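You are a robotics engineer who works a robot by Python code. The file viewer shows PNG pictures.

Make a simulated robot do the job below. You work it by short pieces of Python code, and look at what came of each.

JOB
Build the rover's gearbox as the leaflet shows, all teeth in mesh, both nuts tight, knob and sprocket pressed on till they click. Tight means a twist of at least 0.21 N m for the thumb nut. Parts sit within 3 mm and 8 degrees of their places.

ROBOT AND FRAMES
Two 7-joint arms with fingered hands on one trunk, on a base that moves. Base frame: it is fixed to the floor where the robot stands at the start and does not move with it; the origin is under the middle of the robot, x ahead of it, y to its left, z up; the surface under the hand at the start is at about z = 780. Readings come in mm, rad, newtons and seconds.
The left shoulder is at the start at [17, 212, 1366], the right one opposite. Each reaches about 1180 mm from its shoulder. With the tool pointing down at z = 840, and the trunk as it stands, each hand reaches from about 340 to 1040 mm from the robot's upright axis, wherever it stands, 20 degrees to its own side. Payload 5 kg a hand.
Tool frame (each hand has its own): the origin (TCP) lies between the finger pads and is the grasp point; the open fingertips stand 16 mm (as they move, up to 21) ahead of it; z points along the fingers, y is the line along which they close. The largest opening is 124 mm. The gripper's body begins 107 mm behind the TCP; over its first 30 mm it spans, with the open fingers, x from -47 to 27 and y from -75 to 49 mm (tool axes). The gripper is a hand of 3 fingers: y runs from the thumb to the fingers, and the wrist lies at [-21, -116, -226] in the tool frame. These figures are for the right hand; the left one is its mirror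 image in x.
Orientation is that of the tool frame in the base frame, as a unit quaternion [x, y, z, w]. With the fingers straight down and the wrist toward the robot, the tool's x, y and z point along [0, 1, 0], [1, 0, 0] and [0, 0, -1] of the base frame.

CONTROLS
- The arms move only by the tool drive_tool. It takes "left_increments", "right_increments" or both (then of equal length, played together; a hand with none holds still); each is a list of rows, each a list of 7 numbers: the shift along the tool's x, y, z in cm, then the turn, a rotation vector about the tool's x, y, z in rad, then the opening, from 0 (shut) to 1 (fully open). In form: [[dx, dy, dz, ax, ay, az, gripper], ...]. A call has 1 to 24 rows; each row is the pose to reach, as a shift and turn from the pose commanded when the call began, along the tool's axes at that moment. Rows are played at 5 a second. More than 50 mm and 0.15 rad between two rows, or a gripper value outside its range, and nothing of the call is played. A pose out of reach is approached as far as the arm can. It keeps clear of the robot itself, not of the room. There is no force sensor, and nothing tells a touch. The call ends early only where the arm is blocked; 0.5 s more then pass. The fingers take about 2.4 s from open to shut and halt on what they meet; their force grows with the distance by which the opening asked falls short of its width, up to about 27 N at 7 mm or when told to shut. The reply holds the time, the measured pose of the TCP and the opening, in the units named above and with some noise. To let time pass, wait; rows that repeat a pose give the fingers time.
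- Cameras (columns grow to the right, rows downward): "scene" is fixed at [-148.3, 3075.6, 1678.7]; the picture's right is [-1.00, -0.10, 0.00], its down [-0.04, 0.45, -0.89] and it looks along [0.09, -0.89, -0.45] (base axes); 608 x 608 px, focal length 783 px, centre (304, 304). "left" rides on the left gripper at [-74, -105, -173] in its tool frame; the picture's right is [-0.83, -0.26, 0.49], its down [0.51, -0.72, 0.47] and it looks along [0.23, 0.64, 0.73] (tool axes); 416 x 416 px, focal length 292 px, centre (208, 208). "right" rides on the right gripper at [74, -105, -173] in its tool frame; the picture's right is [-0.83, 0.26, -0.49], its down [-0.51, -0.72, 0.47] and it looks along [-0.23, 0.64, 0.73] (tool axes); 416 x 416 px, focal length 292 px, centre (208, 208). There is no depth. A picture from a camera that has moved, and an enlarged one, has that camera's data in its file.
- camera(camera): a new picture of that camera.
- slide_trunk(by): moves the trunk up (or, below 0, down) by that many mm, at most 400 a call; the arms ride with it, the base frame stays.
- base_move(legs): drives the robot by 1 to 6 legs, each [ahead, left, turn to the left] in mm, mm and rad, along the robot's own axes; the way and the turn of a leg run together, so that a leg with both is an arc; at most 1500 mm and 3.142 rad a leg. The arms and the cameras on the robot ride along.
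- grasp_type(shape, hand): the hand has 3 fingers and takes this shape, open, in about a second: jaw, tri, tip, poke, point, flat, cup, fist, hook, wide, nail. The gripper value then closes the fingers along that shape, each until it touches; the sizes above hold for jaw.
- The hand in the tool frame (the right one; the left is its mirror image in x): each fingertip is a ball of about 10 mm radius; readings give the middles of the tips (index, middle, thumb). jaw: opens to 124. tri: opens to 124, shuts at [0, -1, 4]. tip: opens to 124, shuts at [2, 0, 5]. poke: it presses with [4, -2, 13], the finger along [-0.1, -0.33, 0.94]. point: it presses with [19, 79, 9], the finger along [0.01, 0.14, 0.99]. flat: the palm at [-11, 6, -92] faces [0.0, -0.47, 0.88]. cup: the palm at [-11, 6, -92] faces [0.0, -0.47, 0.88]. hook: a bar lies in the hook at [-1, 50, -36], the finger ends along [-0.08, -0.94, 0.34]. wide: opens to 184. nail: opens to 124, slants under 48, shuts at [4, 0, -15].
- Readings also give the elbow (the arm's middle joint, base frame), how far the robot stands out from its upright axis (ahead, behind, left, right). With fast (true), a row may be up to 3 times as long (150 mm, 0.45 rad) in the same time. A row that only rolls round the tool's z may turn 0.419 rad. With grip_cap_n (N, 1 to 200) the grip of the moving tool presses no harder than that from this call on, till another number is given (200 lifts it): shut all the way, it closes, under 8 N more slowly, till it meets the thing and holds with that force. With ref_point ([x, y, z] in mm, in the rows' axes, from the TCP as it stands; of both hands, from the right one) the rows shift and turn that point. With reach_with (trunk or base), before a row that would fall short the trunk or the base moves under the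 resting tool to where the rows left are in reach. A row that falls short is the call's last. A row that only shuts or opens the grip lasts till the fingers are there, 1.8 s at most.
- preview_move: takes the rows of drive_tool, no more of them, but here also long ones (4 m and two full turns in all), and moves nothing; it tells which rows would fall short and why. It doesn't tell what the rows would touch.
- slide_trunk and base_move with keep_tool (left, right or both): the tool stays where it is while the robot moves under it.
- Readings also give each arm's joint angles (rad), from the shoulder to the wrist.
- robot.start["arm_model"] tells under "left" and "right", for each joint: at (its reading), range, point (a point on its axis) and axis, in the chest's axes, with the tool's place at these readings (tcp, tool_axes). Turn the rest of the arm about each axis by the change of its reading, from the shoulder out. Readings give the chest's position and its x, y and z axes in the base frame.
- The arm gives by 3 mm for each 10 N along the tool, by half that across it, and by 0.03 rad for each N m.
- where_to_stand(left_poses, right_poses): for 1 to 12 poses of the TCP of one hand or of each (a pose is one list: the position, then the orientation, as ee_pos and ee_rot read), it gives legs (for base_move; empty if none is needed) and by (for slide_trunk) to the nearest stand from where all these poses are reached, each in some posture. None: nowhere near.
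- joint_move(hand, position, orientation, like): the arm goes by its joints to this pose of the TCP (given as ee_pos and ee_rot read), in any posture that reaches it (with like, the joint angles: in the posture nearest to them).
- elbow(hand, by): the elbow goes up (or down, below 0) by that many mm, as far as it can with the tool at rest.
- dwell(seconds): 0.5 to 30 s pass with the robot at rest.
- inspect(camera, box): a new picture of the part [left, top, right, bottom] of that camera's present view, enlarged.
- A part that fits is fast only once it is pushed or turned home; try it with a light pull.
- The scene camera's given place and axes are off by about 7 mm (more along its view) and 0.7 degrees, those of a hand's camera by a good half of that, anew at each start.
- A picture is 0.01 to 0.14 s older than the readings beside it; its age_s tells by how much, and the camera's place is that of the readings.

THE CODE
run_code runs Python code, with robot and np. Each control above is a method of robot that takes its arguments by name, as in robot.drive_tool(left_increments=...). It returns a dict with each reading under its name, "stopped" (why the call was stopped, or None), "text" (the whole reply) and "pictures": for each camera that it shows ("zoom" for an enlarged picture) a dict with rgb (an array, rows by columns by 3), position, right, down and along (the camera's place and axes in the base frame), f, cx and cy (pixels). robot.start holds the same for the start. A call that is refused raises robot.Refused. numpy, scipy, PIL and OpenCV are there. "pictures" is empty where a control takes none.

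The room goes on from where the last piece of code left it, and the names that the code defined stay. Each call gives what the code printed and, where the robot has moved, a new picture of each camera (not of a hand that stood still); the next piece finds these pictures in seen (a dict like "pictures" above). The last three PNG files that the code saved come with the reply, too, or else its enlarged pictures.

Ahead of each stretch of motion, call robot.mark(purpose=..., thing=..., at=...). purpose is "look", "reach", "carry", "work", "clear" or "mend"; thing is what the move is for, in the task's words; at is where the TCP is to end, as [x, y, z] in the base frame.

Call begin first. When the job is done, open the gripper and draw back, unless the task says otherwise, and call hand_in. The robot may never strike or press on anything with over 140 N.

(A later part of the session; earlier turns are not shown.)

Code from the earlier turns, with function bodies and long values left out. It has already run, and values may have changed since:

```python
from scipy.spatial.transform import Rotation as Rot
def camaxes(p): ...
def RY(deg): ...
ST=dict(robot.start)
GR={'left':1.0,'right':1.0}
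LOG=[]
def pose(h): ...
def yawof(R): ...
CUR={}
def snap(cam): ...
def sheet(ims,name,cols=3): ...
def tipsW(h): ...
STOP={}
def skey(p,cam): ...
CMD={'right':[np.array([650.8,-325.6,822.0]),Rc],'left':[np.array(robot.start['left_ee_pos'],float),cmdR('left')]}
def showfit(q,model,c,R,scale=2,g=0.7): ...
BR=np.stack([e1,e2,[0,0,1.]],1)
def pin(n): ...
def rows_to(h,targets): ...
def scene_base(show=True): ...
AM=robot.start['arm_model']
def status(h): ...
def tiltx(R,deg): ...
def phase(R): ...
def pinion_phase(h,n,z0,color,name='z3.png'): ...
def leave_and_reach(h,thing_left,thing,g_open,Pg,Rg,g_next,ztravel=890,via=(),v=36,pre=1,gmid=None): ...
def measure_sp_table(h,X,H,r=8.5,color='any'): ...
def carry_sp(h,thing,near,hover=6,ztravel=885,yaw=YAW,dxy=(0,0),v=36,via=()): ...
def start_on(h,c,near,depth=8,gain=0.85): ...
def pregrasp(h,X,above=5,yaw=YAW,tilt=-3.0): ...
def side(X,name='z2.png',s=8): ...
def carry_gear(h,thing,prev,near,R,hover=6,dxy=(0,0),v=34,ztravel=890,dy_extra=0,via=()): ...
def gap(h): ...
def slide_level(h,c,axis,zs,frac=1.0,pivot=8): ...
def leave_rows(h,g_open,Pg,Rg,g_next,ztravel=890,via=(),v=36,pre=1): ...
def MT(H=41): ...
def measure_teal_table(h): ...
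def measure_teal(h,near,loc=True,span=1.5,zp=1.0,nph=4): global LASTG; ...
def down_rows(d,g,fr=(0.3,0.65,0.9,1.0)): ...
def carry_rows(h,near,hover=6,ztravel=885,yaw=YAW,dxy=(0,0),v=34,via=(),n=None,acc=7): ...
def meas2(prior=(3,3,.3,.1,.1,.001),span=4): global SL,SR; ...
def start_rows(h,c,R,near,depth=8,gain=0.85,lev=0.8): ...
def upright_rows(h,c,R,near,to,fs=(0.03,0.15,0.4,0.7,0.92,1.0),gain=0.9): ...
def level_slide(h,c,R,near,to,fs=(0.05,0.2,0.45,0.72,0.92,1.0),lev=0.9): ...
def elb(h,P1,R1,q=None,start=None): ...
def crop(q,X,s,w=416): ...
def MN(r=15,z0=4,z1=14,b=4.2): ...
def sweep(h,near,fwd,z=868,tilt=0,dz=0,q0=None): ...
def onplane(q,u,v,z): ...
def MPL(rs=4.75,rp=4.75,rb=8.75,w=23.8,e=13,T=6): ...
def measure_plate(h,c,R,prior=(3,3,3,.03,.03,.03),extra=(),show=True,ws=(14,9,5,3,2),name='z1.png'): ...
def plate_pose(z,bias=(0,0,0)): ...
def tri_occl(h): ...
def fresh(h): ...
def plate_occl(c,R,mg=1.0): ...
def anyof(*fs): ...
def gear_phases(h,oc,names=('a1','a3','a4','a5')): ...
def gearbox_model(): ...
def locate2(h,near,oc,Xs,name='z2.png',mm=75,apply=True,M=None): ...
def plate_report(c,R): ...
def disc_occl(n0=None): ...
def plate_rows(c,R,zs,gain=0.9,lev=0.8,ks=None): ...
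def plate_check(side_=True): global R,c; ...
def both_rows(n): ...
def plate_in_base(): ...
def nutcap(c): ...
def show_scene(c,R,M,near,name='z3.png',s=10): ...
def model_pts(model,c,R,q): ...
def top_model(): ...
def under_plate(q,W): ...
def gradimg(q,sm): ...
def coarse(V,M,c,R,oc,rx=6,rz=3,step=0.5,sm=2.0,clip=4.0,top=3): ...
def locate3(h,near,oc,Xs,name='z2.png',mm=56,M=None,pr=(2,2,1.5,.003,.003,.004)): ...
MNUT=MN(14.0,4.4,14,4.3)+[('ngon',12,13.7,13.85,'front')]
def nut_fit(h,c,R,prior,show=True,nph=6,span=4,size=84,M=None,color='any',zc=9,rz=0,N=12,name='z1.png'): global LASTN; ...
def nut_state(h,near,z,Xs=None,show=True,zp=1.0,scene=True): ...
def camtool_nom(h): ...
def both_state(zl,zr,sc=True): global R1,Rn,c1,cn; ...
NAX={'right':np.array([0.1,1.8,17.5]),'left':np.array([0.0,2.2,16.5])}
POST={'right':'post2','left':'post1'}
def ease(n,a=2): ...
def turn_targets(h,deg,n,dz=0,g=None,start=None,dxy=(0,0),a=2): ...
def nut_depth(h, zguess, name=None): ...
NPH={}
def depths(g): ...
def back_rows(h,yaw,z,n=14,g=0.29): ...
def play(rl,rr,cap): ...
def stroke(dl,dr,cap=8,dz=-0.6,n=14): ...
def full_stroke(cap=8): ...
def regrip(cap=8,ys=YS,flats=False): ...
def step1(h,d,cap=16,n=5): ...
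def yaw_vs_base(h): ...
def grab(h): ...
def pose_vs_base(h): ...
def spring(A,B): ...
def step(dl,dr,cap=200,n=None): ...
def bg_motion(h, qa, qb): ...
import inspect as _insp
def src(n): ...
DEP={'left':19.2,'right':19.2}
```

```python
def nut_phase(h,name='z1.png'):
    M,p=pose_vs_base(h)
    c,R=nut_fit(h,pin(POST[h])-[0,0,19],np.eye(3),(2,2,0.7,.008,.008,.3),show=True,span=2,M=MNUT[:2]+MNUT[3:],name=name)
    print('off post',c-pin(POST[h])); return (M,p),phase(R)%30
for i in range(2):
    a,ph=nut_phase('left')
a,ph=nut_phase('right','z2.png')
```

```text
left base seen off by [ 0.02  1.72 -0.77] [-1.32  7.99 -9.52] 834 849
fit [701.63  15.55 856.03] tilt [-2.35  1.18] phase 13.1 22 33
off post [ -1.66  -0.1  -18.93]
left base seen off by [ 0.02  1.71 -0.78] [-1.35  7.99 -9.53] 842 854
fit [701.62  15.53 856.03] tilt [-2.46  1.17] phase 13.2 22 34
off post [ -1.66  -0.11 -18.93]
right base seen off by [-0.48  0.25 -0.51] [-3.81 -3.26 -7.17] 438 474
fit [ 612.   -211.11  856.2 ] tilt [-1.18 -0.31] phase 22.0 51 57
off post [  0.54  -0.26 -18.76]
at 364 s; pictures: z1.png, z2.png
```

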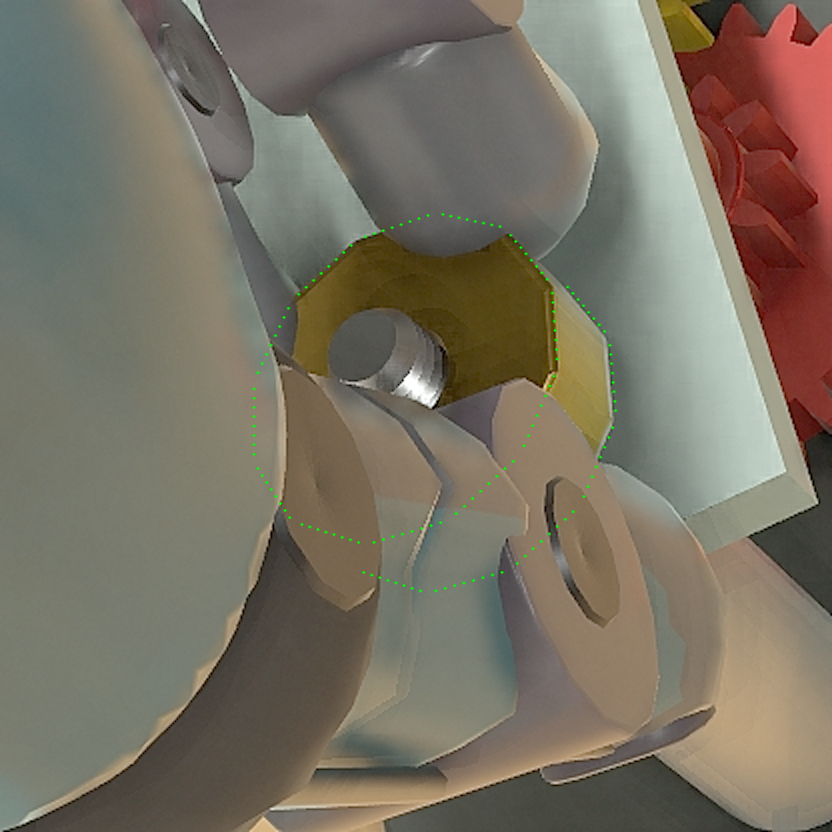

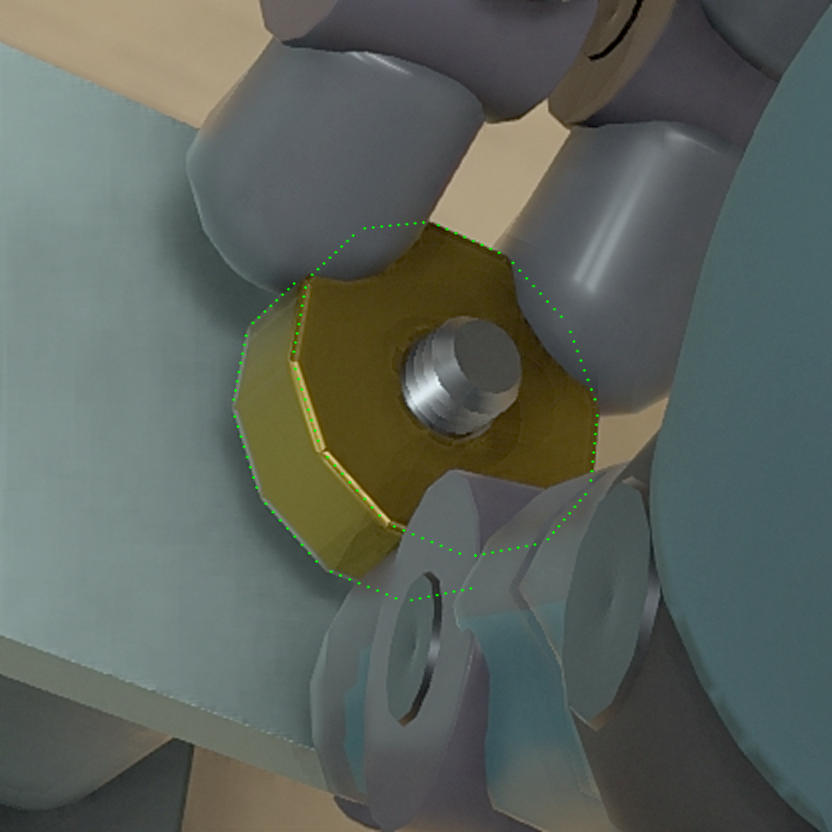

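```python
pl=np.array(plate_in_base()[0][1]); print(pl)
for h in ('left','right'):
    T=tipsW(h); c=pin(POST[h]); print(h,'tips rel post in base axes',((T-c)@BR)[:,:2],'z over plate',T[:,2]-856,'r',np.linalg.norm((T-c)[:,:2],axis=1))
    print(ST[h+'_joint_angles'] if h+'_joint_angles' in ST else [k for k in ST])
side(pin('post1')-[0,0,19],'z1.png'); side(pin('post2')-[0,0,19],'z2.png')
```

```text
[[-12.65 -24.35  63.09]
 [257.65 -24.35  63.09]
 [257.65  23.65  63.09]
 [-12.65  23.65  63.09]
 [-12.65 -24.35  63.09]]
left tips rel post in base axes [[ 17.07 -10.51]
 [ 11.08  15.54]
 [-20.26  -7.51]] z over plate [11.85 11.59  8.52] r [20.04 19.09 21.61]
['stopped', 'text', 'time_s', 'left_ee_pos', 'left_ee_rot', 'left_opening', 'left_shape', 'left_fingertips', 'left_joint angles', 'left_elbow', 'right_ee_pos', 'right_ee_rot', 'right_opening', 'right_shape', 'right_fingertips', 'right_joint angles', 'right_elbow', 'trunk travel left (down, up)', 'robot x, y, heading', 'stands out', 'chest position', 'chest axes', 'pictures', 'arm_model', "right joints allow a turn about the tool's z of", 'stopped in row 10 (right hand)', "left joints allow a turn about the tool's z of", 'taken']
right tips rel post in base axes [[-13.92  12.66]
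 [ 13.34  13.27]
 [  5.35 -23.17]] z over plate [11.98 12.8  10.01] r [18.81 18.82 23.78]
['stopped', 'text', 'time_s', 'left_ee_pos', 'left_ee_rot', 'left_opening', 'left_shape', 'left_fingertips', 'left_joint angles', 'left_elbow', 'right_ee_pos', 'right_ee_rot', 'right_opening', 'right_shape', 'right_fingertips', 'right_joint angles', 'right_elbow', 'trunk travel left (down, up)', 'robot x, y, heading', 'stands out', 'chest position', 'chest axes', 'pictures', 'arm_model', "right joints allow a turn about the tool's z of", 'stopped in row 10 (right hand)', "left joints allow a turn about the tool's z of", 'taken']
at 364 s; pictures: z1.png, z2.png
```

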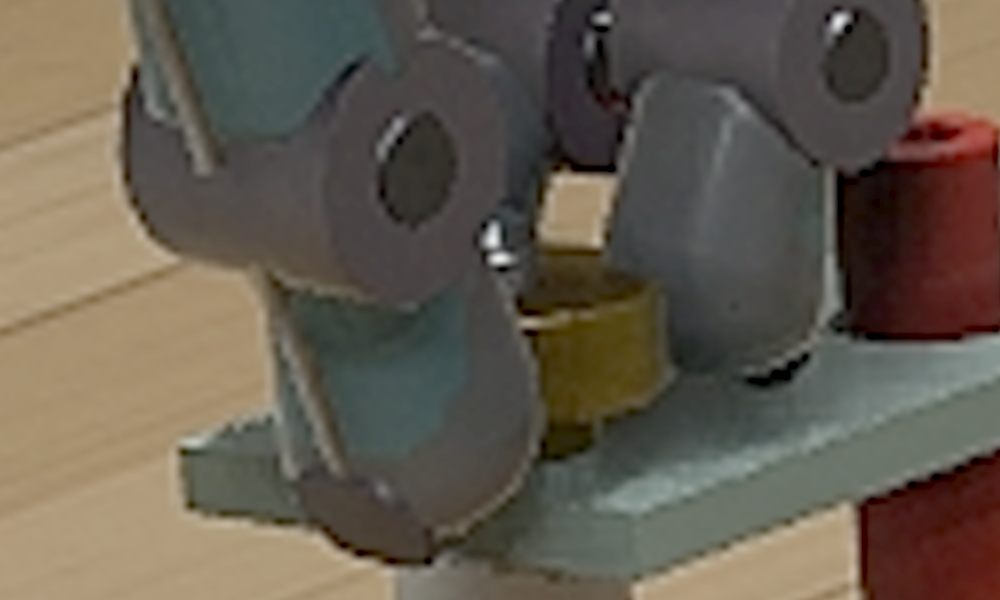

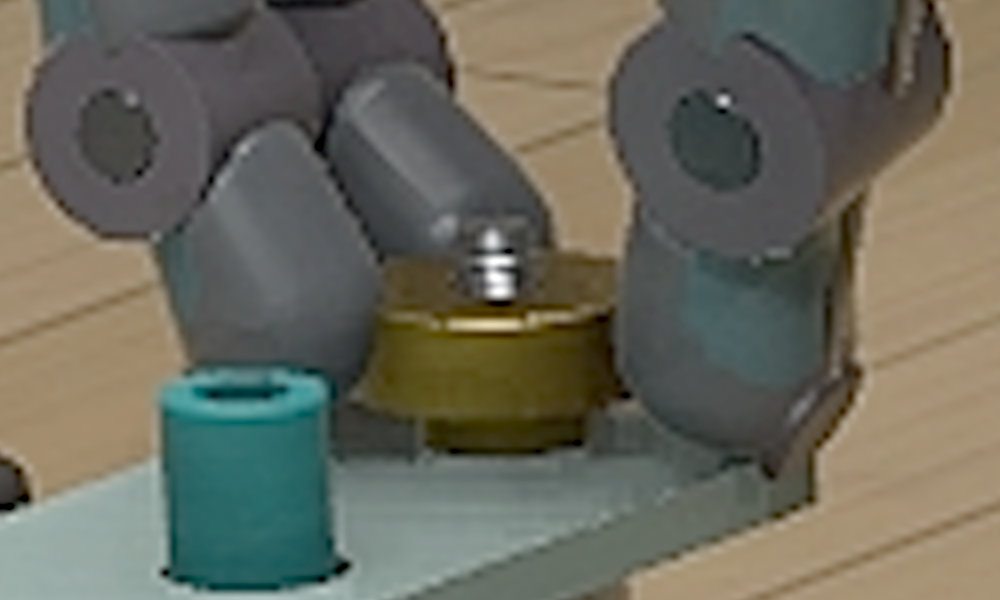

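```python
robot.mark(purpose='work',thing='both thumb nuts',at=[float(x) for x in CMD['left'][0]])
stroke(-18,-18,200,dz=0,n=5)
LD={}
LD['left'],phl=nut_phase('left'); LD['right'],phr=nut_phase('right','z2.png')
GL={h:grab(h) for h in ('left','right')}
for h in ('left','right'):
    T=tipsW(h); c=pin(POST[h]); print(h,'behind aim %.2f'%(yawof(pose(h)[1])-yawof(CMD[h][1])),'tips rel post',((T-c)@BR)[:,:2].tolist(),'z over plate',T[:,2]-856,'r',np.linalg.norm((T-c)[:,:2],axis=1))
p=scene_base(False)
```

```text
left t 365.9 P [707.   20.  872.4] err [1.94 1.14 1.31] yaw -127.85 z-axis [-59.4 -74.7] open 6.2 tips [[-14.0, 20.0, 5.0], [15.4, 21.3, 5.5], [-11.8, -13.3, 5.5]] elbow-wall 253
right t 365.9 P [ 611.3 -204.2  871.8] err [2.63 3.6  0.54] yaw -46.95 z-axis [ 52.9 -41.4] open 9.9 tips [[13.2, 14.1, 3.4], [-14.0, 22.0, 5.0], [-11.8, -16.7, 4.0]] elbow-wall 253
left base seen off by [ 2.3   0.06 -0.8 ] [ 0.7  12.06 -9.69] 395 469
fit [702.68  16.1  855.93] tilt [ 0.13 -0.17] phase 10.4 14 16
off post [ -0.61   0.45 -19.03]
right base seen off by [-1.04  0.93  0.03] [ -2.5    4.08 -17.16] 490 512
fit [ 612.12 -210.69  856.11] tilt [-0.91 -0.56] phase 21.4 52 54
off post [  0.66   0.16 -18.85]
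left behind aim 0.35 tips rel post [[10.376337219159407, -17.216946390581764], [19.663916956346636, 10.709322058083151], [-20.878929545334394, -6.100707134527307]] z over plate [13.35 12.94  9.67] r [20.1  22.39 21.75]
right behind aim 1.70 tips rel post [[-12.098261644404847, 15.881789549615831], [15.929915916194325, 11.710362391717032], [-2.3305711060687027, -22.46108905238305]] z over plate [13.48 12.13 10.58] r [19.96 19.77 22.58]
base shift in scene px [(-1.75, -0.75, 0.97), (-7.75, 2.5, 0.67), (-5.75, 7.0, 0.62), (-1.25, -0.25, 0.95)]
at 366 s; pictures: scene, right, left, z1.png, z2.png
```

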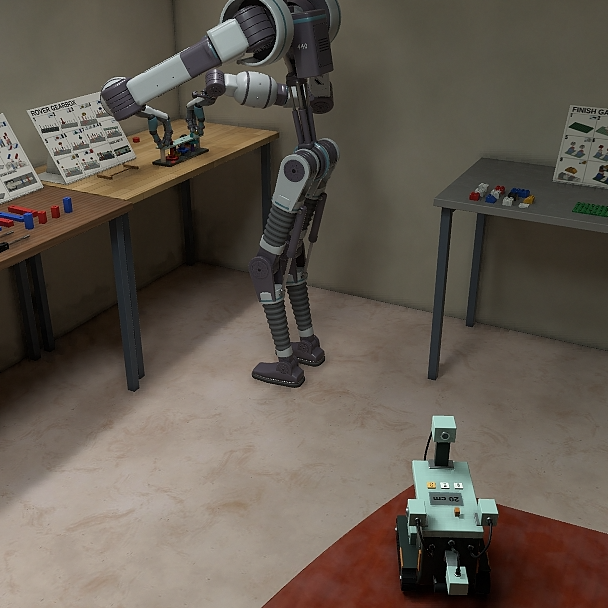

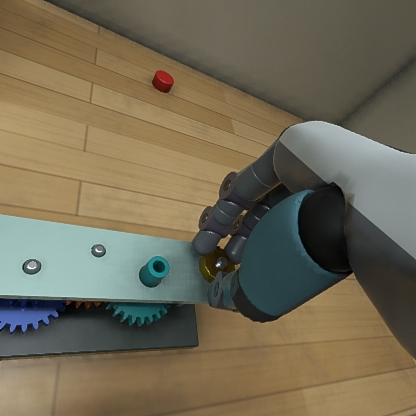

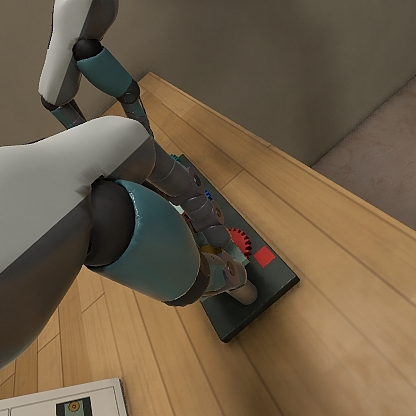

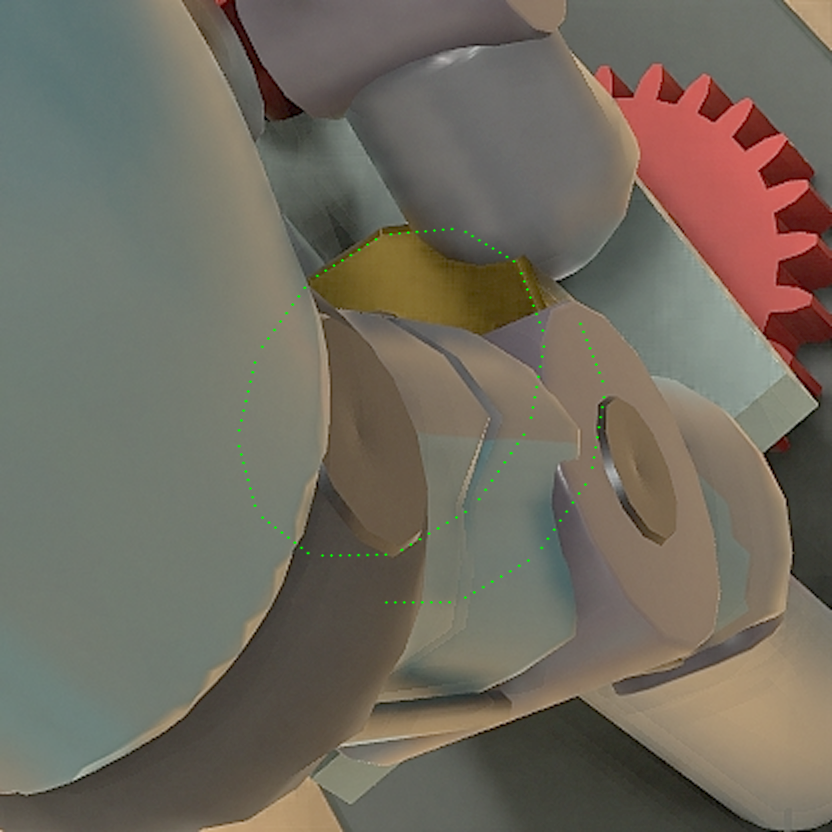

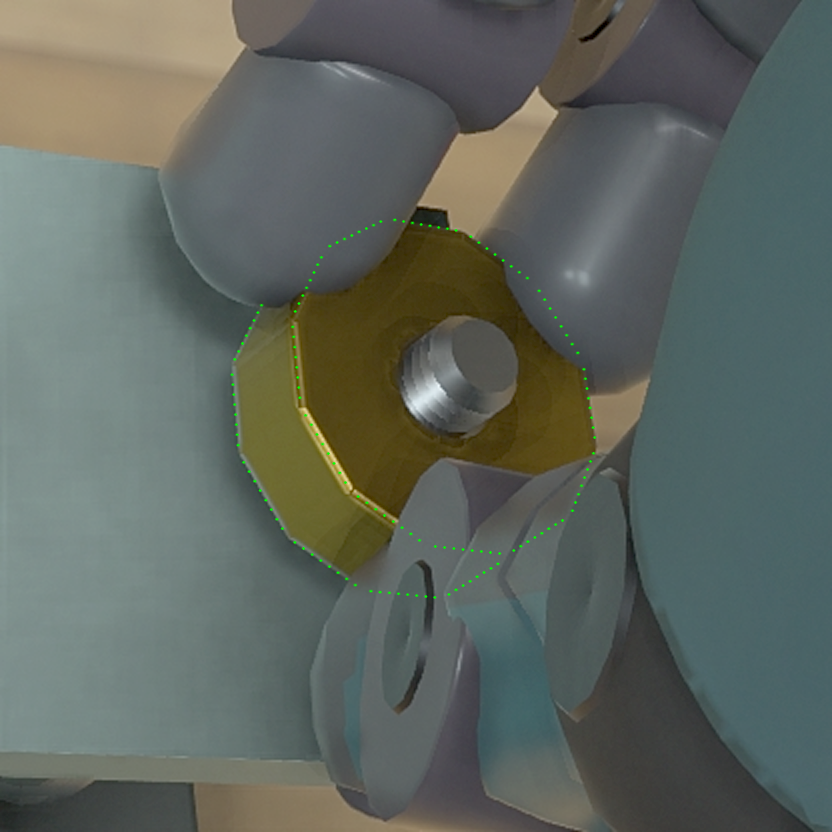

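```python
robot.mark(purpose='clear',thing='both thumb nuts',at=[float(x) for x in CMD['left'][0]])
row=[[0,0,0,0,0,0,0.29]]*3; play(row,row,200)
status('left');status('right')
UL={}
UL['left'],phl=nut_phase('left'); UL['right'],phr=nut_phase('right','z2.png')
for h in ('left','right'):
    rv=spring(LD[h],UL[h]); print(h,'spring mrad',rv*1000,'-> N m',rv[2]/0.03, 'cam shift',UL[h][1]-LD[h][1])
    x=bg_motion(h,GL[h],grab(h))
p=scene_base(False)
```

```text
left t 367.8 P [705.4  18.5 871.1] err [ 0.34 -0.36  0.01] yaw -128.21 z-axis [-60.9 -78.2] open 37.0 tips [[-11.8, 28.1, 4.4], [12.2, 27.6, 4.6], [0.5, -29.4, 3.4]] elbow-wall 251
right t 367.8 P [ 609.4 -207.7  871.2] err [ 0.73  0.1  -0.06] yaw -48.68 z-axis [ 65.6 -43.6] open 38.9 tips [[12.2, 27.1, 3.8], [-12.3, 28.0, 5.5], [-0.6, -29.1, 3.7]] elbow-wall 251
left base seen off by [1.93 2.66 5.47] [ 22.43  -2.89 -10.62] 331 352
fit [703.09  18.53 855.82] tilt [-0.19  1.27] phase 13.4 58 65
off post [ -0.2    2.89 -19.14]
right base seen off by [-3.54 -0.46 -0.76] [ -7.41   2.26 -21.88] 431 447
fit [ 612.09 -210.67  856.18] tilt [-0.19 -2.32] phase 22.1 85 91
off post [  0.63   0.18 -18.78]
left spring mrad [-23.53  16.99  -4.54] -> N m -0.15125341415080662 cam shift [  0.5   -0.83 -10.62]
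left points 5710 shift [-1.3   1.29  3.06] turn mrad [-25.4    7.04   2.52]
right spring mrad [  2.79  -9.81 -27.16] -> N m -0.9053601775719787 cam shift [ 1.57 -3.62  0.23]
right points 4969 shift [-1.01 -5.05  0.54] turn mrad [ -1.18 -12.02 -30.32]
base shift in scene px [(-2.0, -1.0, 0.97), (-10.75, 3.5, 0.67), (-5.75, 7.25, 0.62), (-1.5, -0.25, 0.95)]
at 368 s; pictures: scene, right, left, z1.png, z2.png
```

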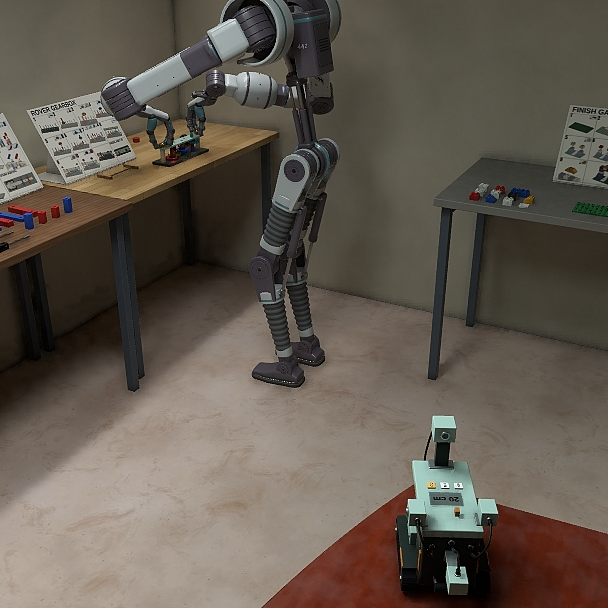

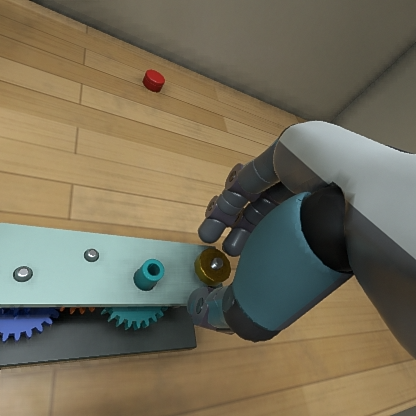

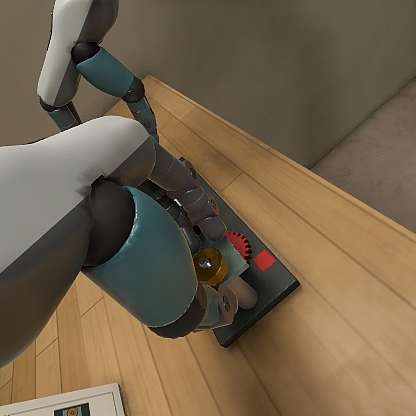

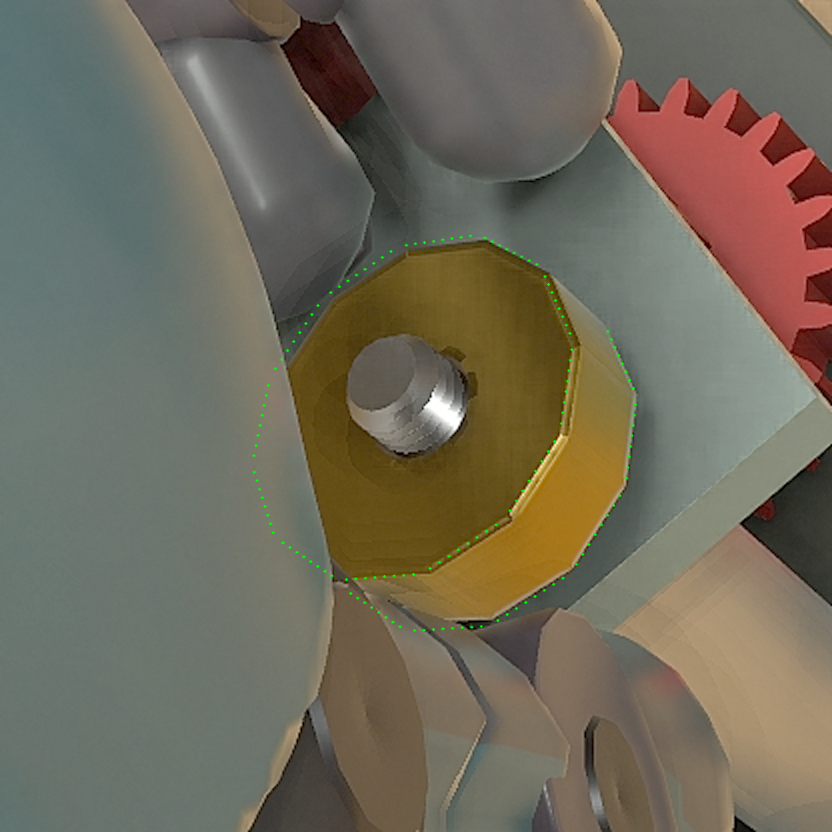

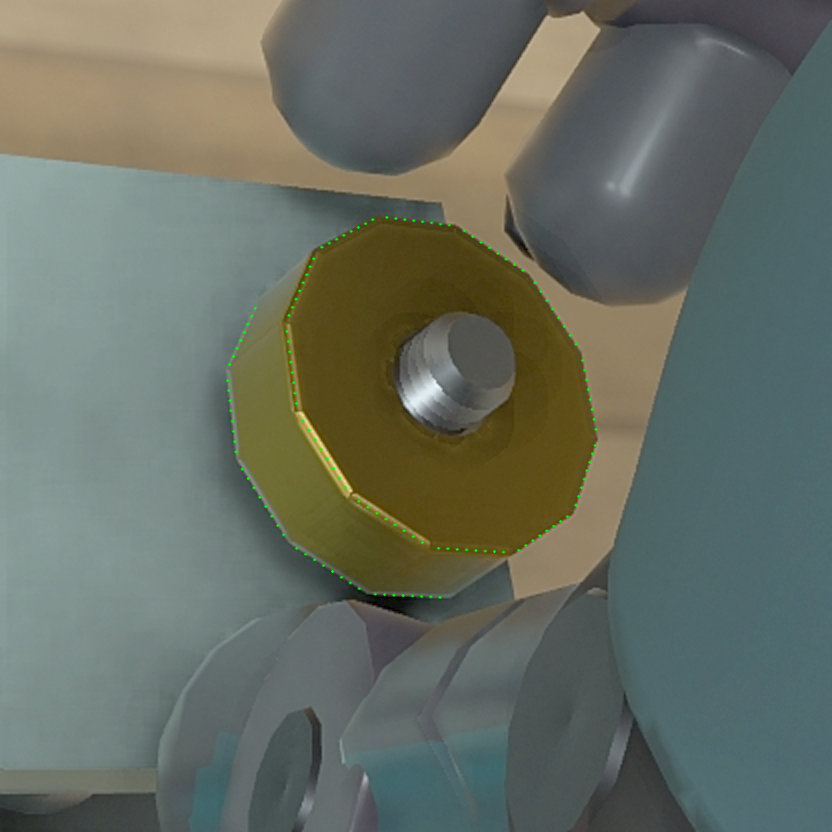

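```python
for h in ('left','right'):
    print(h)
    for L in LOG[-26:]:
        if h+'_ee_pos' not in L: continue
        R=Rot.from_quat(L[h+'_ee_rot']).as_matrix(); T=np.array(L[h+'_fingertips'])
        A=np.c_[2*T[:,:2],np.ones(3)]; s=np.linalg.solve(A,(T[:,:2]**2).sum(1)); rad=np.sqrt(s[2]+s[0]**2+s[1]**2)
        print(L['time_s'],L[h+'_ee_pos'],'yaw %.2f'%yawof(R),'thumb x %.1f'%T[2,0],'rad %.1f'%rad,'zt',np.round((np.array(L[h+'_ee_pos'])+T@R.T)[:,2]-856,1),L[h+'_joint angles'])
print(AM['left'] if 'left' in AM else AM)
```

```text
left
290.3 [705.1, 17.3, 873.5] yaw -174.00 thumb x -1.2 rad 22.0 zt [13.4 14.3 13.8] [1.29, 0.342, -1.417, 1.279, 1.838, -1.566, -1.775]
296.6 [701.1, 15.3, 873.1] yaw 3.08 thumb x 0.0 rad 21.3 zt [13.1 12.5 13. ] [0.796, 0.312, -1.096, 1.883, -0.002, -1.834, 1.447]
299.9 [705.3, 18.3, 872.5] yaw -173.76 thumb x -1.3 rad 22.0 zt [11.9 13.  12.1] [1.29, 0.34, -1.419, 1.272, 1.845, -1.566, -1.777]
306.0 [701.8, 16.0, 873.6] yaw 2.84 thumb x 0.0 rad 22.0 zt [13.8 13.6 12.1] [0.791, 0.309, -1.089, 1.883, -0.009, -1.834, 1.436]
309.3 [705.8, 15.7, 872.8] yaw -174.00 thumb x 0.5 rad 21.0 zt [12.6 13.5 13.4] [1.285, 0.339, -1.41, 1.274, 1.834, -1.571, -1.777]
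315.3 [700.8, 17.0, 873.1] yaw 2.92 thumb x 0.0 rad 21.8 zt [13.3 13.2 12.9] [0.782, 0.307, -1.08, 1.887, -0.019, -1.833, 1.431]
318.6 [706.5, 16.3, 873.6] yaw -174.17 thumb x -0.7 rad 20.8 zt [14.4 13.9 13.3] [1.288, 0.339, -1.415, 1.271, 1.841, -1.569, -1.78]
324.9 [701.2, 16.9, 874.1] yaw 2.92 thumb x -0.6 rad 20.9 zt [14.2 14.2 14.2] [0.782, 0.307, -1.08, 1.885, -0.019, -1.833, 1.431]
328.2 [705.1, 16.6, 874.6] yaw -174.01 thumb x -1.1 rad 20.9 zt [14.5 14.9 12.5] [1.283, 0.34, -1.405, 1.278, 1.834, -1.571, -1.775]
334.5 [701.6, 16.9, 871.6] yaw -26.24 thumb x 0.0 rad 21.1 zt [11.7 12.2 11. ] [0.867, 0.485, -1.175, 1.962, 0.201, -1.463, 1.145]
337.8 [704.7, 19.9, 871.9] yaw -116.13 thumb x 0.8 rad 20.3 zt [11.9 12.6 12.7] [1.211, 0.597, -1.401, 1.644, 1.593, -0.923, -0.799]
339.6 [705.9, 18.4, 872.3] yaw -142.00 thumb x -0.2 rad 20.1 zt [12.5 12.6 12.6] [1.244, 0.492, -1.393, 1.468, 1.806, -1.208, -1.306]
341.1 [706.0, 16.5, 871.5] yaw -167.98 thumb x -0.2 rad 19.9 zt [11.9 12.5 11.9] [1.293, 0.37, -1.429, 1.306, 1.862, -1.492, -1.7]
342.7 [706.2, 17.4, 873.2] yaw -168.07 thumb x 1.1 rad 19.4 zt [12.8 14.3 14.4] [1.295, 0.37, -1.429, 1.307, 1.861, -1.494, -1.698]
344.2 [706.0, 17.4, 873.4] yaw -168.07 thumb x 0.0 rad 18.7 zt [13.7 14.3 13.8] [1.295, 0.37, -1.429, 1.307, 1.862, -1.494, -1.698]
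345.7 [706.5, 17.4, 873.1] yaw -168.07 thumb x 0.1 rad 19.0 zt [13.6 13.  13.3] [1.292, 0.368, -1.431, 1.304, 1.862, -1.492, -1.7]
346.9 [706.2, 17.6, 873.0] yaw -168.07 thumb x -0.2 rad 19.0 zt [13.1 14.3 14.3] [1.292, 0.368, -1.431, 1.302, 1.862, -1.494, -1.702]
348.5 [706.3, 17.3, 873.3] yaw -168.07 thumb x 0.4 rad 30.0 zt [13.6 13.5 12.4] [1.292, 0.368, -1.431, 1.3, 1.862, -1.492, -1.702]
353.3 [700.8, 15.7, 871.4] yaw -12.02 thumb x -1.4 rad 21.2 zt [12.7 12.3 11.5] [0.838, 0.407, -1.147, 1.936, 0.101, -1.651, 1.307]
356.0 [702.4, 19.6, 871.8] yaw -81.97 thumb x -3.7 rad 18.9 zt [11.6 12.  11.8] [1.105, 0.658, -1.347, 1.847, 0.955, -0.838, 0.124]
357.2 [703.9, 20.3, 872.4] yaw -93.78 thumb x -1.1 rad 17.7 zt [13.4 12.6 14.6] [1.152, 0.649, -1.389, 1.777, 1.211, -0.803, -0.213]
358.9 [703.7, 20.2, 874.1] yaw -94.25 thumb x 0.3 rad 29.6 zt [13.9 14.  13.5] [1.155, 0.651, -1.388, 1.778, 1.216, -0.805, -0.22]
362.6 [701.8, 21.9, 871.3] yaw -85.98 thumb x 0.5 rad 21.7 zt [13.5 13.5  8.9] [1.114, 0.681, -1.368, 1.831, 1.049, -0.754, -0.002]
364.3 [707.0, 20.6, 871.9] yaw -109.46 thumb x -8.4 rad 20.5 zt [11.8 11.6  8.5] [1.182, 0.632, -1.393, 1.672, 1.56, -0.836, -0.705]
365.9 [707.0, 20.0, 872.4] yaw -127.85 thumb x -11.8 rad 22.0 zt [13.3 12.9  9.7] [1.204, 0.562, -1.372, 1.545, 1.766, -1.038, -1.105]
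367.8 [705.4, 18.5, 871.1] yaw -128.21 thumb x 0.5 rad 29.9 zt [13.5 13.3  8.8] [1.203, 0.559, -1.372, 1.543, 1.772, -1.042, -1.11]
right
290.3 [610.1, -207.5, 874.9] yaw -74.16 thumb x -0.5 rad 21.4 zt [14.6 13.9 14.5] [0.442, 0.55, -0.506, 2.018, -0.07, -1.84, 1.386]
296.6 [611.3, -211.6, 873.0] yaw 104.11 thumb x 0.3 rad 21.3 zt [13.1 12.1 13.6] [0.951, 0.789, -0.892, 1.422, 1.717, -1.67, -1.712]
299.9 [611.0, -206.7, 874.2] yaw -73.93 thumb x 0.3 rad 20.6 zt [15.5 14.6 14.9] [0.431, 0.539, -0.49, 2.019, -0.08, -1.833, 1.37]
306.0 [612.0, -212.7, 873.0] yaw 103.77 thumb x 0.4 rad 21.6 zt [13.  12.6 13. ] [0.946, 0.787, -0.887, 1.421, 1.716, -1.67, -1.71]
309.3 [610.0, -208.3, 872.5] yaw -73.93 thumb x -0.9 rad 21.4 zt [12.4 12.  12.4] [0.426, 0.529, -0.48, 2.016, -0.087, -1.833, 1.354]
315.3 [611.6, -212.2, 872.1] yaw 104.11 thumb x 0.3 rad 22.1 zt [12.3 11.4 10.4] [0.942, 0.782, -0.874, 1.422, 1.705, -1.681, -1.71]
318.6 [609.3, -207.4, 874.2] yaw -74.16 thumb x 0.0 rad 21.7 zt [14.  13.7 14.3] [0.442, 0.56, -0.515, 2.018, -0.061, -1.834, 1.401]
324.9 [611.6, -210.7, 872.6] yaw 104.00 thumb x 0.0 rad 21.4 zt [11.8 12.2 12.6] [0.956, 0.792, -0.904, 1.422, 1.724, -1.663, -1.714]
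328.2 [610.4, -208.5, 872.8] yaw -74.16 thumb x 0.0 rad 21.2 zt [13.  12.  13.6] [0.438, 0.552, -0.506, 2.019, -0.07, -1.834, 1.388]
334.5 [612.4, -210.8, 872.0] yaw 87.45 thumb x 0.1 rad 20.8 zt [11.3 11.4 12.2] [0.881, 0.846, -0.841, 1.494, 1.733, -1.494, -1.489]
337.8 [610.3, -210.5, 872.9] yaw 63.60 thumb x -0.2 rad 20.4 zt [12.  12.2 13.2] [0.766, 0.935, -0.768, 1.635, 1.669, -1.211, -1.129]
339.6 [610.4, -211.1, 872.3] yaw 37.62 thumb x -0.2 rad 20.4 zt [11.5 11.7 12.5] [0.663, 1.028, -0.747, 1.794, 1.457, -0.915, -0.616]
341.1 [609.1, -211.0, 872.7] yaw 11.42 thumb x -0.2 rad 20.2 zt [11.9 12.4 12.8] [0.55, 1.049, -0.695, 1.943, 0.974, -0.826, 0.106]
342.7 [609.2, -207.5, 872.9] yaw -14.24 thumb x 0.2 rad 20.9 zt [12.1 14.  12.3] [0.449, 0.958, -0.6, 2.046, 0.52, -1.052, 0.702]
344.2 [609.6, -209.3, 873.7] yaw -40.23 thumb x -1.0 rad 20.1 zt [13.  13.4 13.8] [0.412, 0.799, -0.546, 2.082, 0.225, -1.396, 1.073]
345.7 [610.8, -206.8, 873.5] yaw -65.91 thumb x -1.8 rad 20.1 zt [13.3 13.  14.4] [0.44, 0.627, -0.543, 2.042, 0.005, -1.737, 1.344]
346.9 [611.2, -206.5, 873.5] yaw -74.74 thumb x -1.8 rad 20.4 zt [13.2 13.4 14.5] [0.459, 0.574, -0.543, 2.012, -0.049, -1.841, 1.429]
348.5 [610.3, -206.3, 873.8] yaw -75.08 thumb x 0.1 rad 29.6 zt [14.  15.4 13.9] [0.461, 0.572, -0.543, 2.012, -0.051, -1.85, 1.433]
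353.3 [607.6, -212.1, 873.1] yaw 6.30 thumb x -0.4 rad 21.7 zt [13.1 13.1 13.2] [0.536, 1.044, -0.686, 1.965, 0.876, -0.848, 0.25]
356.0 [609.7, -207.9, 874.0] yaw -15.39 thumb x -1.9 rad 19.9 zt [15.7 13.8 15.4] [0.443, 0.951, -0.593, 2.049, 0.513, -1.068, 0.717]
357.2 [610.5, -208.5, 879.6] yaw -27.35 thumb x 0.5 rad 15.5 zt [22.3 21.6 24.3] [0.428, 0.89, -0.574, 2.073, 0.37, -1.222, 0.911]
358.9 [608.5, -208.7, 873.9] yaw -27.35 thumb x 0.0 rad 29.8 zt [13.5 13.3 13. ] [0.424, 0.887, -0.578, 2.07, 0.36, -1.222, 0.915]
362.6 [607.0, -208.9, 872.7] yaw -6.77 thumb x 0.0 rad 22.5 zt [13.4 14.4 10.7] [0.457, 1.009, -0.628, 2.028, 0.618, -0.929, 0.574]
364.3 [607.6, -206.7, 871.0] yaw -29.97 thumb x -10.2 rad 21.0 zt [12.  12.8 10. ] [0.4, 0.867, -0.567, 2.084, 0.288, -1.241, 0.96]
365.9 [611.3, -204.2, 871.8] yaw -46.95 thumb x -11.8 rad 21.0 zt [13.5 12.1 10.6] [0.407, 0.74, -0.552, 2.084, 0.117, -1.494, 1.147]
367.8 [609.4, -207.7, 871.2] yaw -48.68 thumb x -0.6 rad 29.7 zt [13.7 11.6  9.3] [0.4, 0.735, -0.545, 2.084, 0.098, -1.501, 1.171]
{'at': [0.98855, 0.27716, -0.52552, 1.62543, 0.32114, -1.62892, 0.52116], 'range': [[-1.15192, 2.96706], [-0.40143, 2.56563], [-2.56563, 2.56563], [0.03491, 2.51327], [-2.86234, 2.86234], [-2.00713, 2.00713], [-3.00197, 3.00197]], 'point': [[20.0, 127.9, 0.0], [20.0, 211.7, 0.0], [135.3, 251.0, -75.9], [425.5, 325.3, -229.8], [532.6, 263.9, -152.1], [696.4, 114.8, 50.6], [736.8, 114.8, 13.3]], 'axis': [[0.0, -1.0, 0.0], [0.5498, 0.0, 0.8353], [-0.8034, -0.2736, 0.5288], [-0.0782, -0.832, -0.5492], [-0.5456, 0.4968, -0.6749], [-0.3376, -0.8674, -0.3656], [-0.7341, -0.0005, 0.679]], 'slides': [False, False, False, False, False, False, False], 'tcp': [850.4, 93.5, -150.8], 'tool_axes': [[-0.0005, 1.0, 0.0001], [0.9841, 0.0005, 0.1776], [0.1776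, 0.0002, -0.9841]]}
at 368 s; pictures: none, as the robot has not moved
```

```python
def avg_cam(h,n=12):
    Ms=[];Ps=[]
    for i in range(n):
        p=snap(h); Ms.append(camaxes(p)); Ps.append(np.array(p['position']))
    Rm=Rot.from_matrix(Ms).mean(); dv=(Rot.from_matrix(Ms)*Rm.inv()).as_rotvec()
    return Rm.as_matrix(),np.mean(Ps,0),dv.std(0)*1000,np.std(Ps,0)
for h in ('left','right'):
    a=avg_cam(h); b=avg_cam(h); print(h,a[2],a[3],'diff',spring(a,b)*1000,b[1]-a[1])
r=robot.camera(camera='left'); print([k for k in r], r['text'][:600])
```

```text
left [0. 0. 0.] [0. 0. 0.] diff [0. 0. 0.] [0. 0. 0.]
right [0. 0. 0.] [0. 0. 0.] diff [0. 0. 0.] [0. 0. 0.]
['stopped', 'text', 'taken', 'pictures'] taken
at 368 s; pictures: none, as the robot has not moved
```

```python
import io,contextlib
def nut_in_tool(h):
    snap(h); STOP.pop(skey(CUR[h],h),None)
    with contextlib.redirect_stdout(io.StringIO()):
        c,R=nut_fit(h,pin(POST[h])-[0,0,19],np.eye(3),(3,3,2.0,.012,.012,.3),show=False,span=5,M=MNUT[:2]+MNUT[3:])
    P,Rt=camtool_nom(h); return c,R,Rt.T@(c-P),LASTN[0]
ims=[]
for h in ('left','right'):
    c,R,t,q=nut_in_tool(h); print(h,'nut',c,'phase %.2f'%(phase(R)%30),'in tool',t,'CMD',CMD[h][0],yawof(CMD[h][1]),CMD[h][1][:,2]); ims.append(showfit(q,MNUT,c,R,2,.6))
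    print('  tips over nut bottom',(np.array(ST[h+'_fingertips'])-t)@pose(h)[1][2])
sheet(ims,'z1.png',2)
for L in LOG[-6:]: print(L['time_s'],L.get('chest position'),L.get('chest axes'))
```

```text
left nut [704.21  17.82 856.41] phase 14.35 in tool [-0.76 -1.02 14.76] CMD [705.06  18.86 871.09] -128.19999993189992 [-0.06 -0.08 -1.  ]
  tips over nut bottom [13.19 12.95  8.49]
right nut [ 608.45 -210.72  855.96] phase 20.63 in tool [-0.85  1.76 14.41] CMD [ 608.67 -207.8   871.26] -48.6445478964126 [ 0.07 -0.05 -1.  ]
  tips over nut bottom [12.77 10.64  8.33]
357.2 [155.8, 271.5, 1370.2] [[0.9145, -0.3653, -0.1738], [0.3708, 0.9287, -0.0006], [0.1616, -0.0639, 0.9848]]
358.9 [156.3, 270.2, 1371.1] [[0.9143, -0.365, -0.1755], [0.3708, 0.9287, 0.0001], [0.163, -0.0652, 0.9845]]
362.6 [157.3, 271.3, 1370.7] [[0.9138, -0.3649, -0.1782], [0.3708, 0.9287, -0.0005], [0.1656, -0.0657, 0.984]]
364.3 [156.7, 270.5, 1370.3] [[0.914, -0.3649, -0.1772], [0.3706, 0.9288, -0.001], [0.1649, -0.0648, 0.9842]]
365.9 [158.5, 270.8, 1369.1] [[0.9136, -0.3648, -0.1798], [0.3707, 0.9288, -0.001], [0.1673, -0.0657, 0.9837]]
367.8 [158.2, 270.9, 1369.1] [[0.9136, -0.3648, -0.1795], [0.3708, 0.9287, 0.0], [0.1667, -0.0666, 0.9838]]
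at 368 s; pictures: z1.png
```

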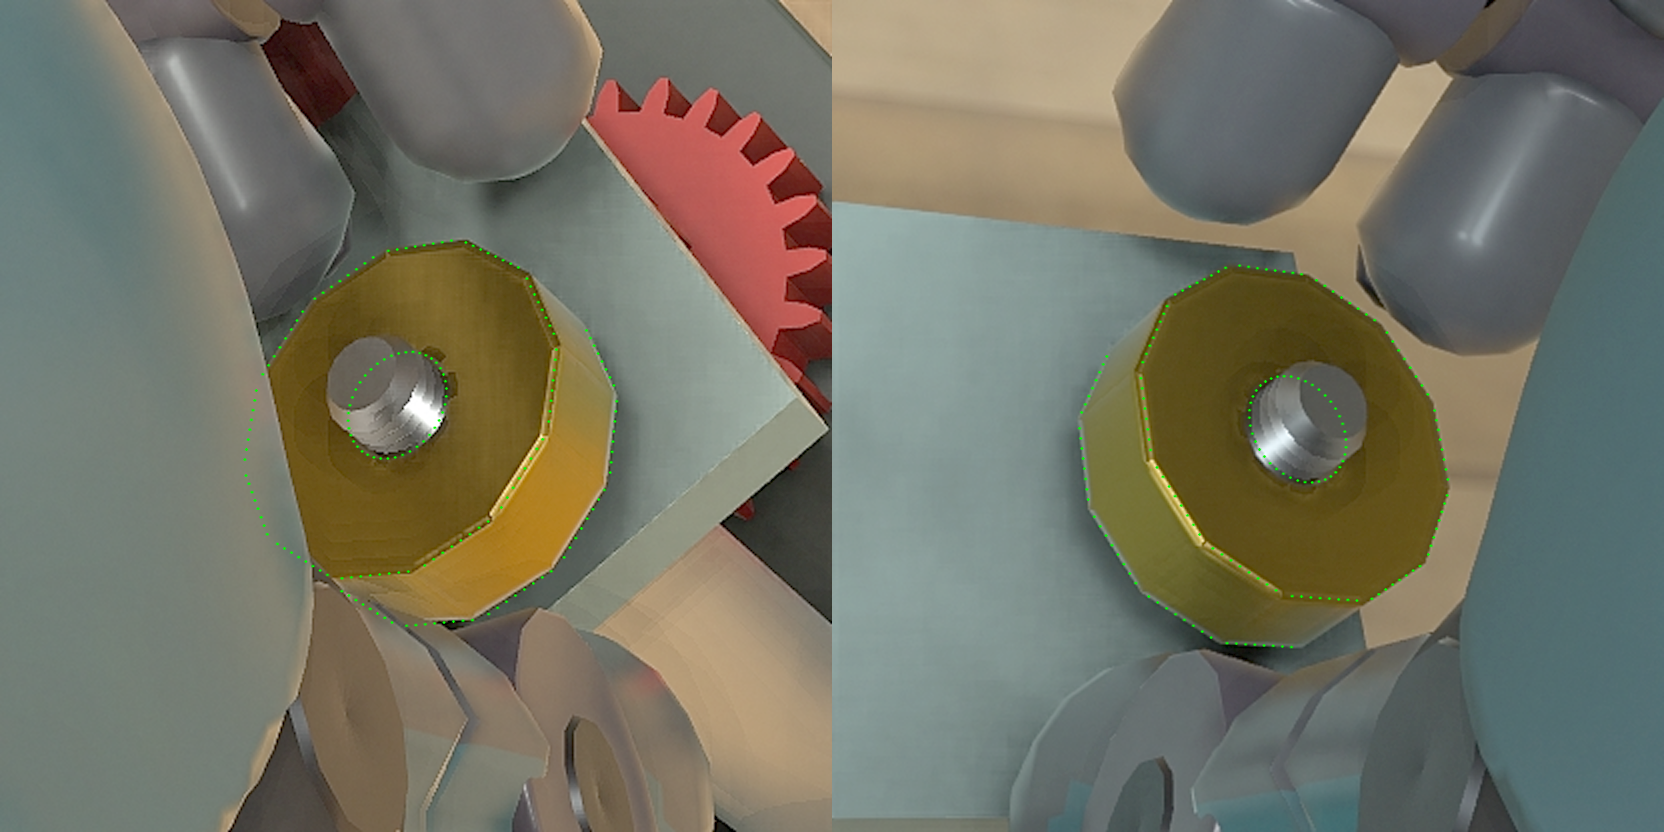

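```python
robot.mark(purpose='work',thing='both thumb nuts',at=[float(x) for x in CMD['left'][0]])
rows={}; PHA={}
for h,tl,z in (('left',-2.5,872.5),('right',-1.8,872.5)):
    c,R,t,q=nut_in_tool(h); PHA[h]=phase(R)%30
    P,Rc=CMD[h]; cw=P+Rc@t   # nut's bottom centre in the commanded frame
    Rn=tiltx(RY(yawof(Rc)),tl); Pn=cw+[0,0,11]-Rn@np.array([0,1.7,4.5]); Pn[2]=z
    NAX[h]=Rn.T@(cw+[0,0,11]-Pn); print(h,Pn-P,NAX[h])
    rows[h]=rows_to(h,[(Pn,Rn,0.29),(Pn,Rn,0.29),(Pn,Rn,0.0)])
play(rows['left'],rows['right'],200)
def report():
    for h in ('left','right'):
        T=np.array(ST[h+'_fingertips']); P,R=pose(h); A=np.c_[2*T[:,:2],np.ones(3)]; s=np.linalg.solve(A,(T[:,:2]**2).sum(1))
        print(h,'behind aim %.2f deg'%(yawof(R)-yawof(CMD[h][1])),'err in tool',R.T@(P-CMD[h][0]),'thumb x',T[2,0],'rad %.1f'%np.sqrt(s[2]+s[0]**2+s[1]**2),'zt',(P+T@R.T)[:,2]-856)
report()
stroke(-8,-8,200,dz=0,n=4); report()
ims=[]
for h in ('left','right'):
    c,R,t,q=nut_in_tool(h); print(h,'nut',c,'phase %.2f (was %.2f)'%(phase(R)%30,PHA[h]),'in tool',t); ims.append(showfit(q,MNUT,c,R,2,.6))
sheet(ims,'z1.png',2)
```

```text
left [0.24 1.33 1.41] [0.   1.65 5.67]
right [ 0.3  -1.22  1.24] [0.   1.7  4.59]
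left behind aim 0.03 deg err in tool [0.39 0.79 0.64] thumb x -0.4 rad 21.1 zt [11.68 12.31 11.47]
right behind aim 0.02 deg err in tool [1.29 1.77 0.04] thumb x 1.0 rad 21.4 zt [11.63 12.95 12.89]
left t 371.2 P [706.4  19.8 871.9] err [ 0.91 -0.21 -0.6 ] yaw -135.79 z-axis [-36.3 -34.6] open 18.5 tips [[-12.6, 17.4, 5.5], [13.1, 21.4, 4.1], [-2.1, -15.1, 2.7]] elbow-wall 275
right t 371.2 P [ 610.4 -207.6  871.9] err [ 1.23  1.27 -0.6 ] yaw -56.28 z-axis [ 15.2 -22.6] open 18.8 tips [[12.9, 17.3, 4.3], [-13.4, 17.0, 4.3], [0.0, -18.9, 2.7]] elbow-wall 275
left behind aim 0.41 deg err in tool [ 0.78 -0.53  0.57] thumb x -2.1 rad 20.0 zt [11.29 12.87 12.45]
right behind aim 0.36 deg err in tool [ 1.73 -0.39  0.59] thumb x 0.0 rad 20.4 zt [12.07 12.06 12.69]
left nut [704.6   17.29 855.59] phase 12.43 (was 14.05) in tool [ 0.43  2.58 16.21]
right nut [ 609.64 -211.03  856.19] phase 20.04 (was 20.62) in tool [-0.41  2.37 15.19]
at 371 s; pictures: scene, right, left, z1.png
```

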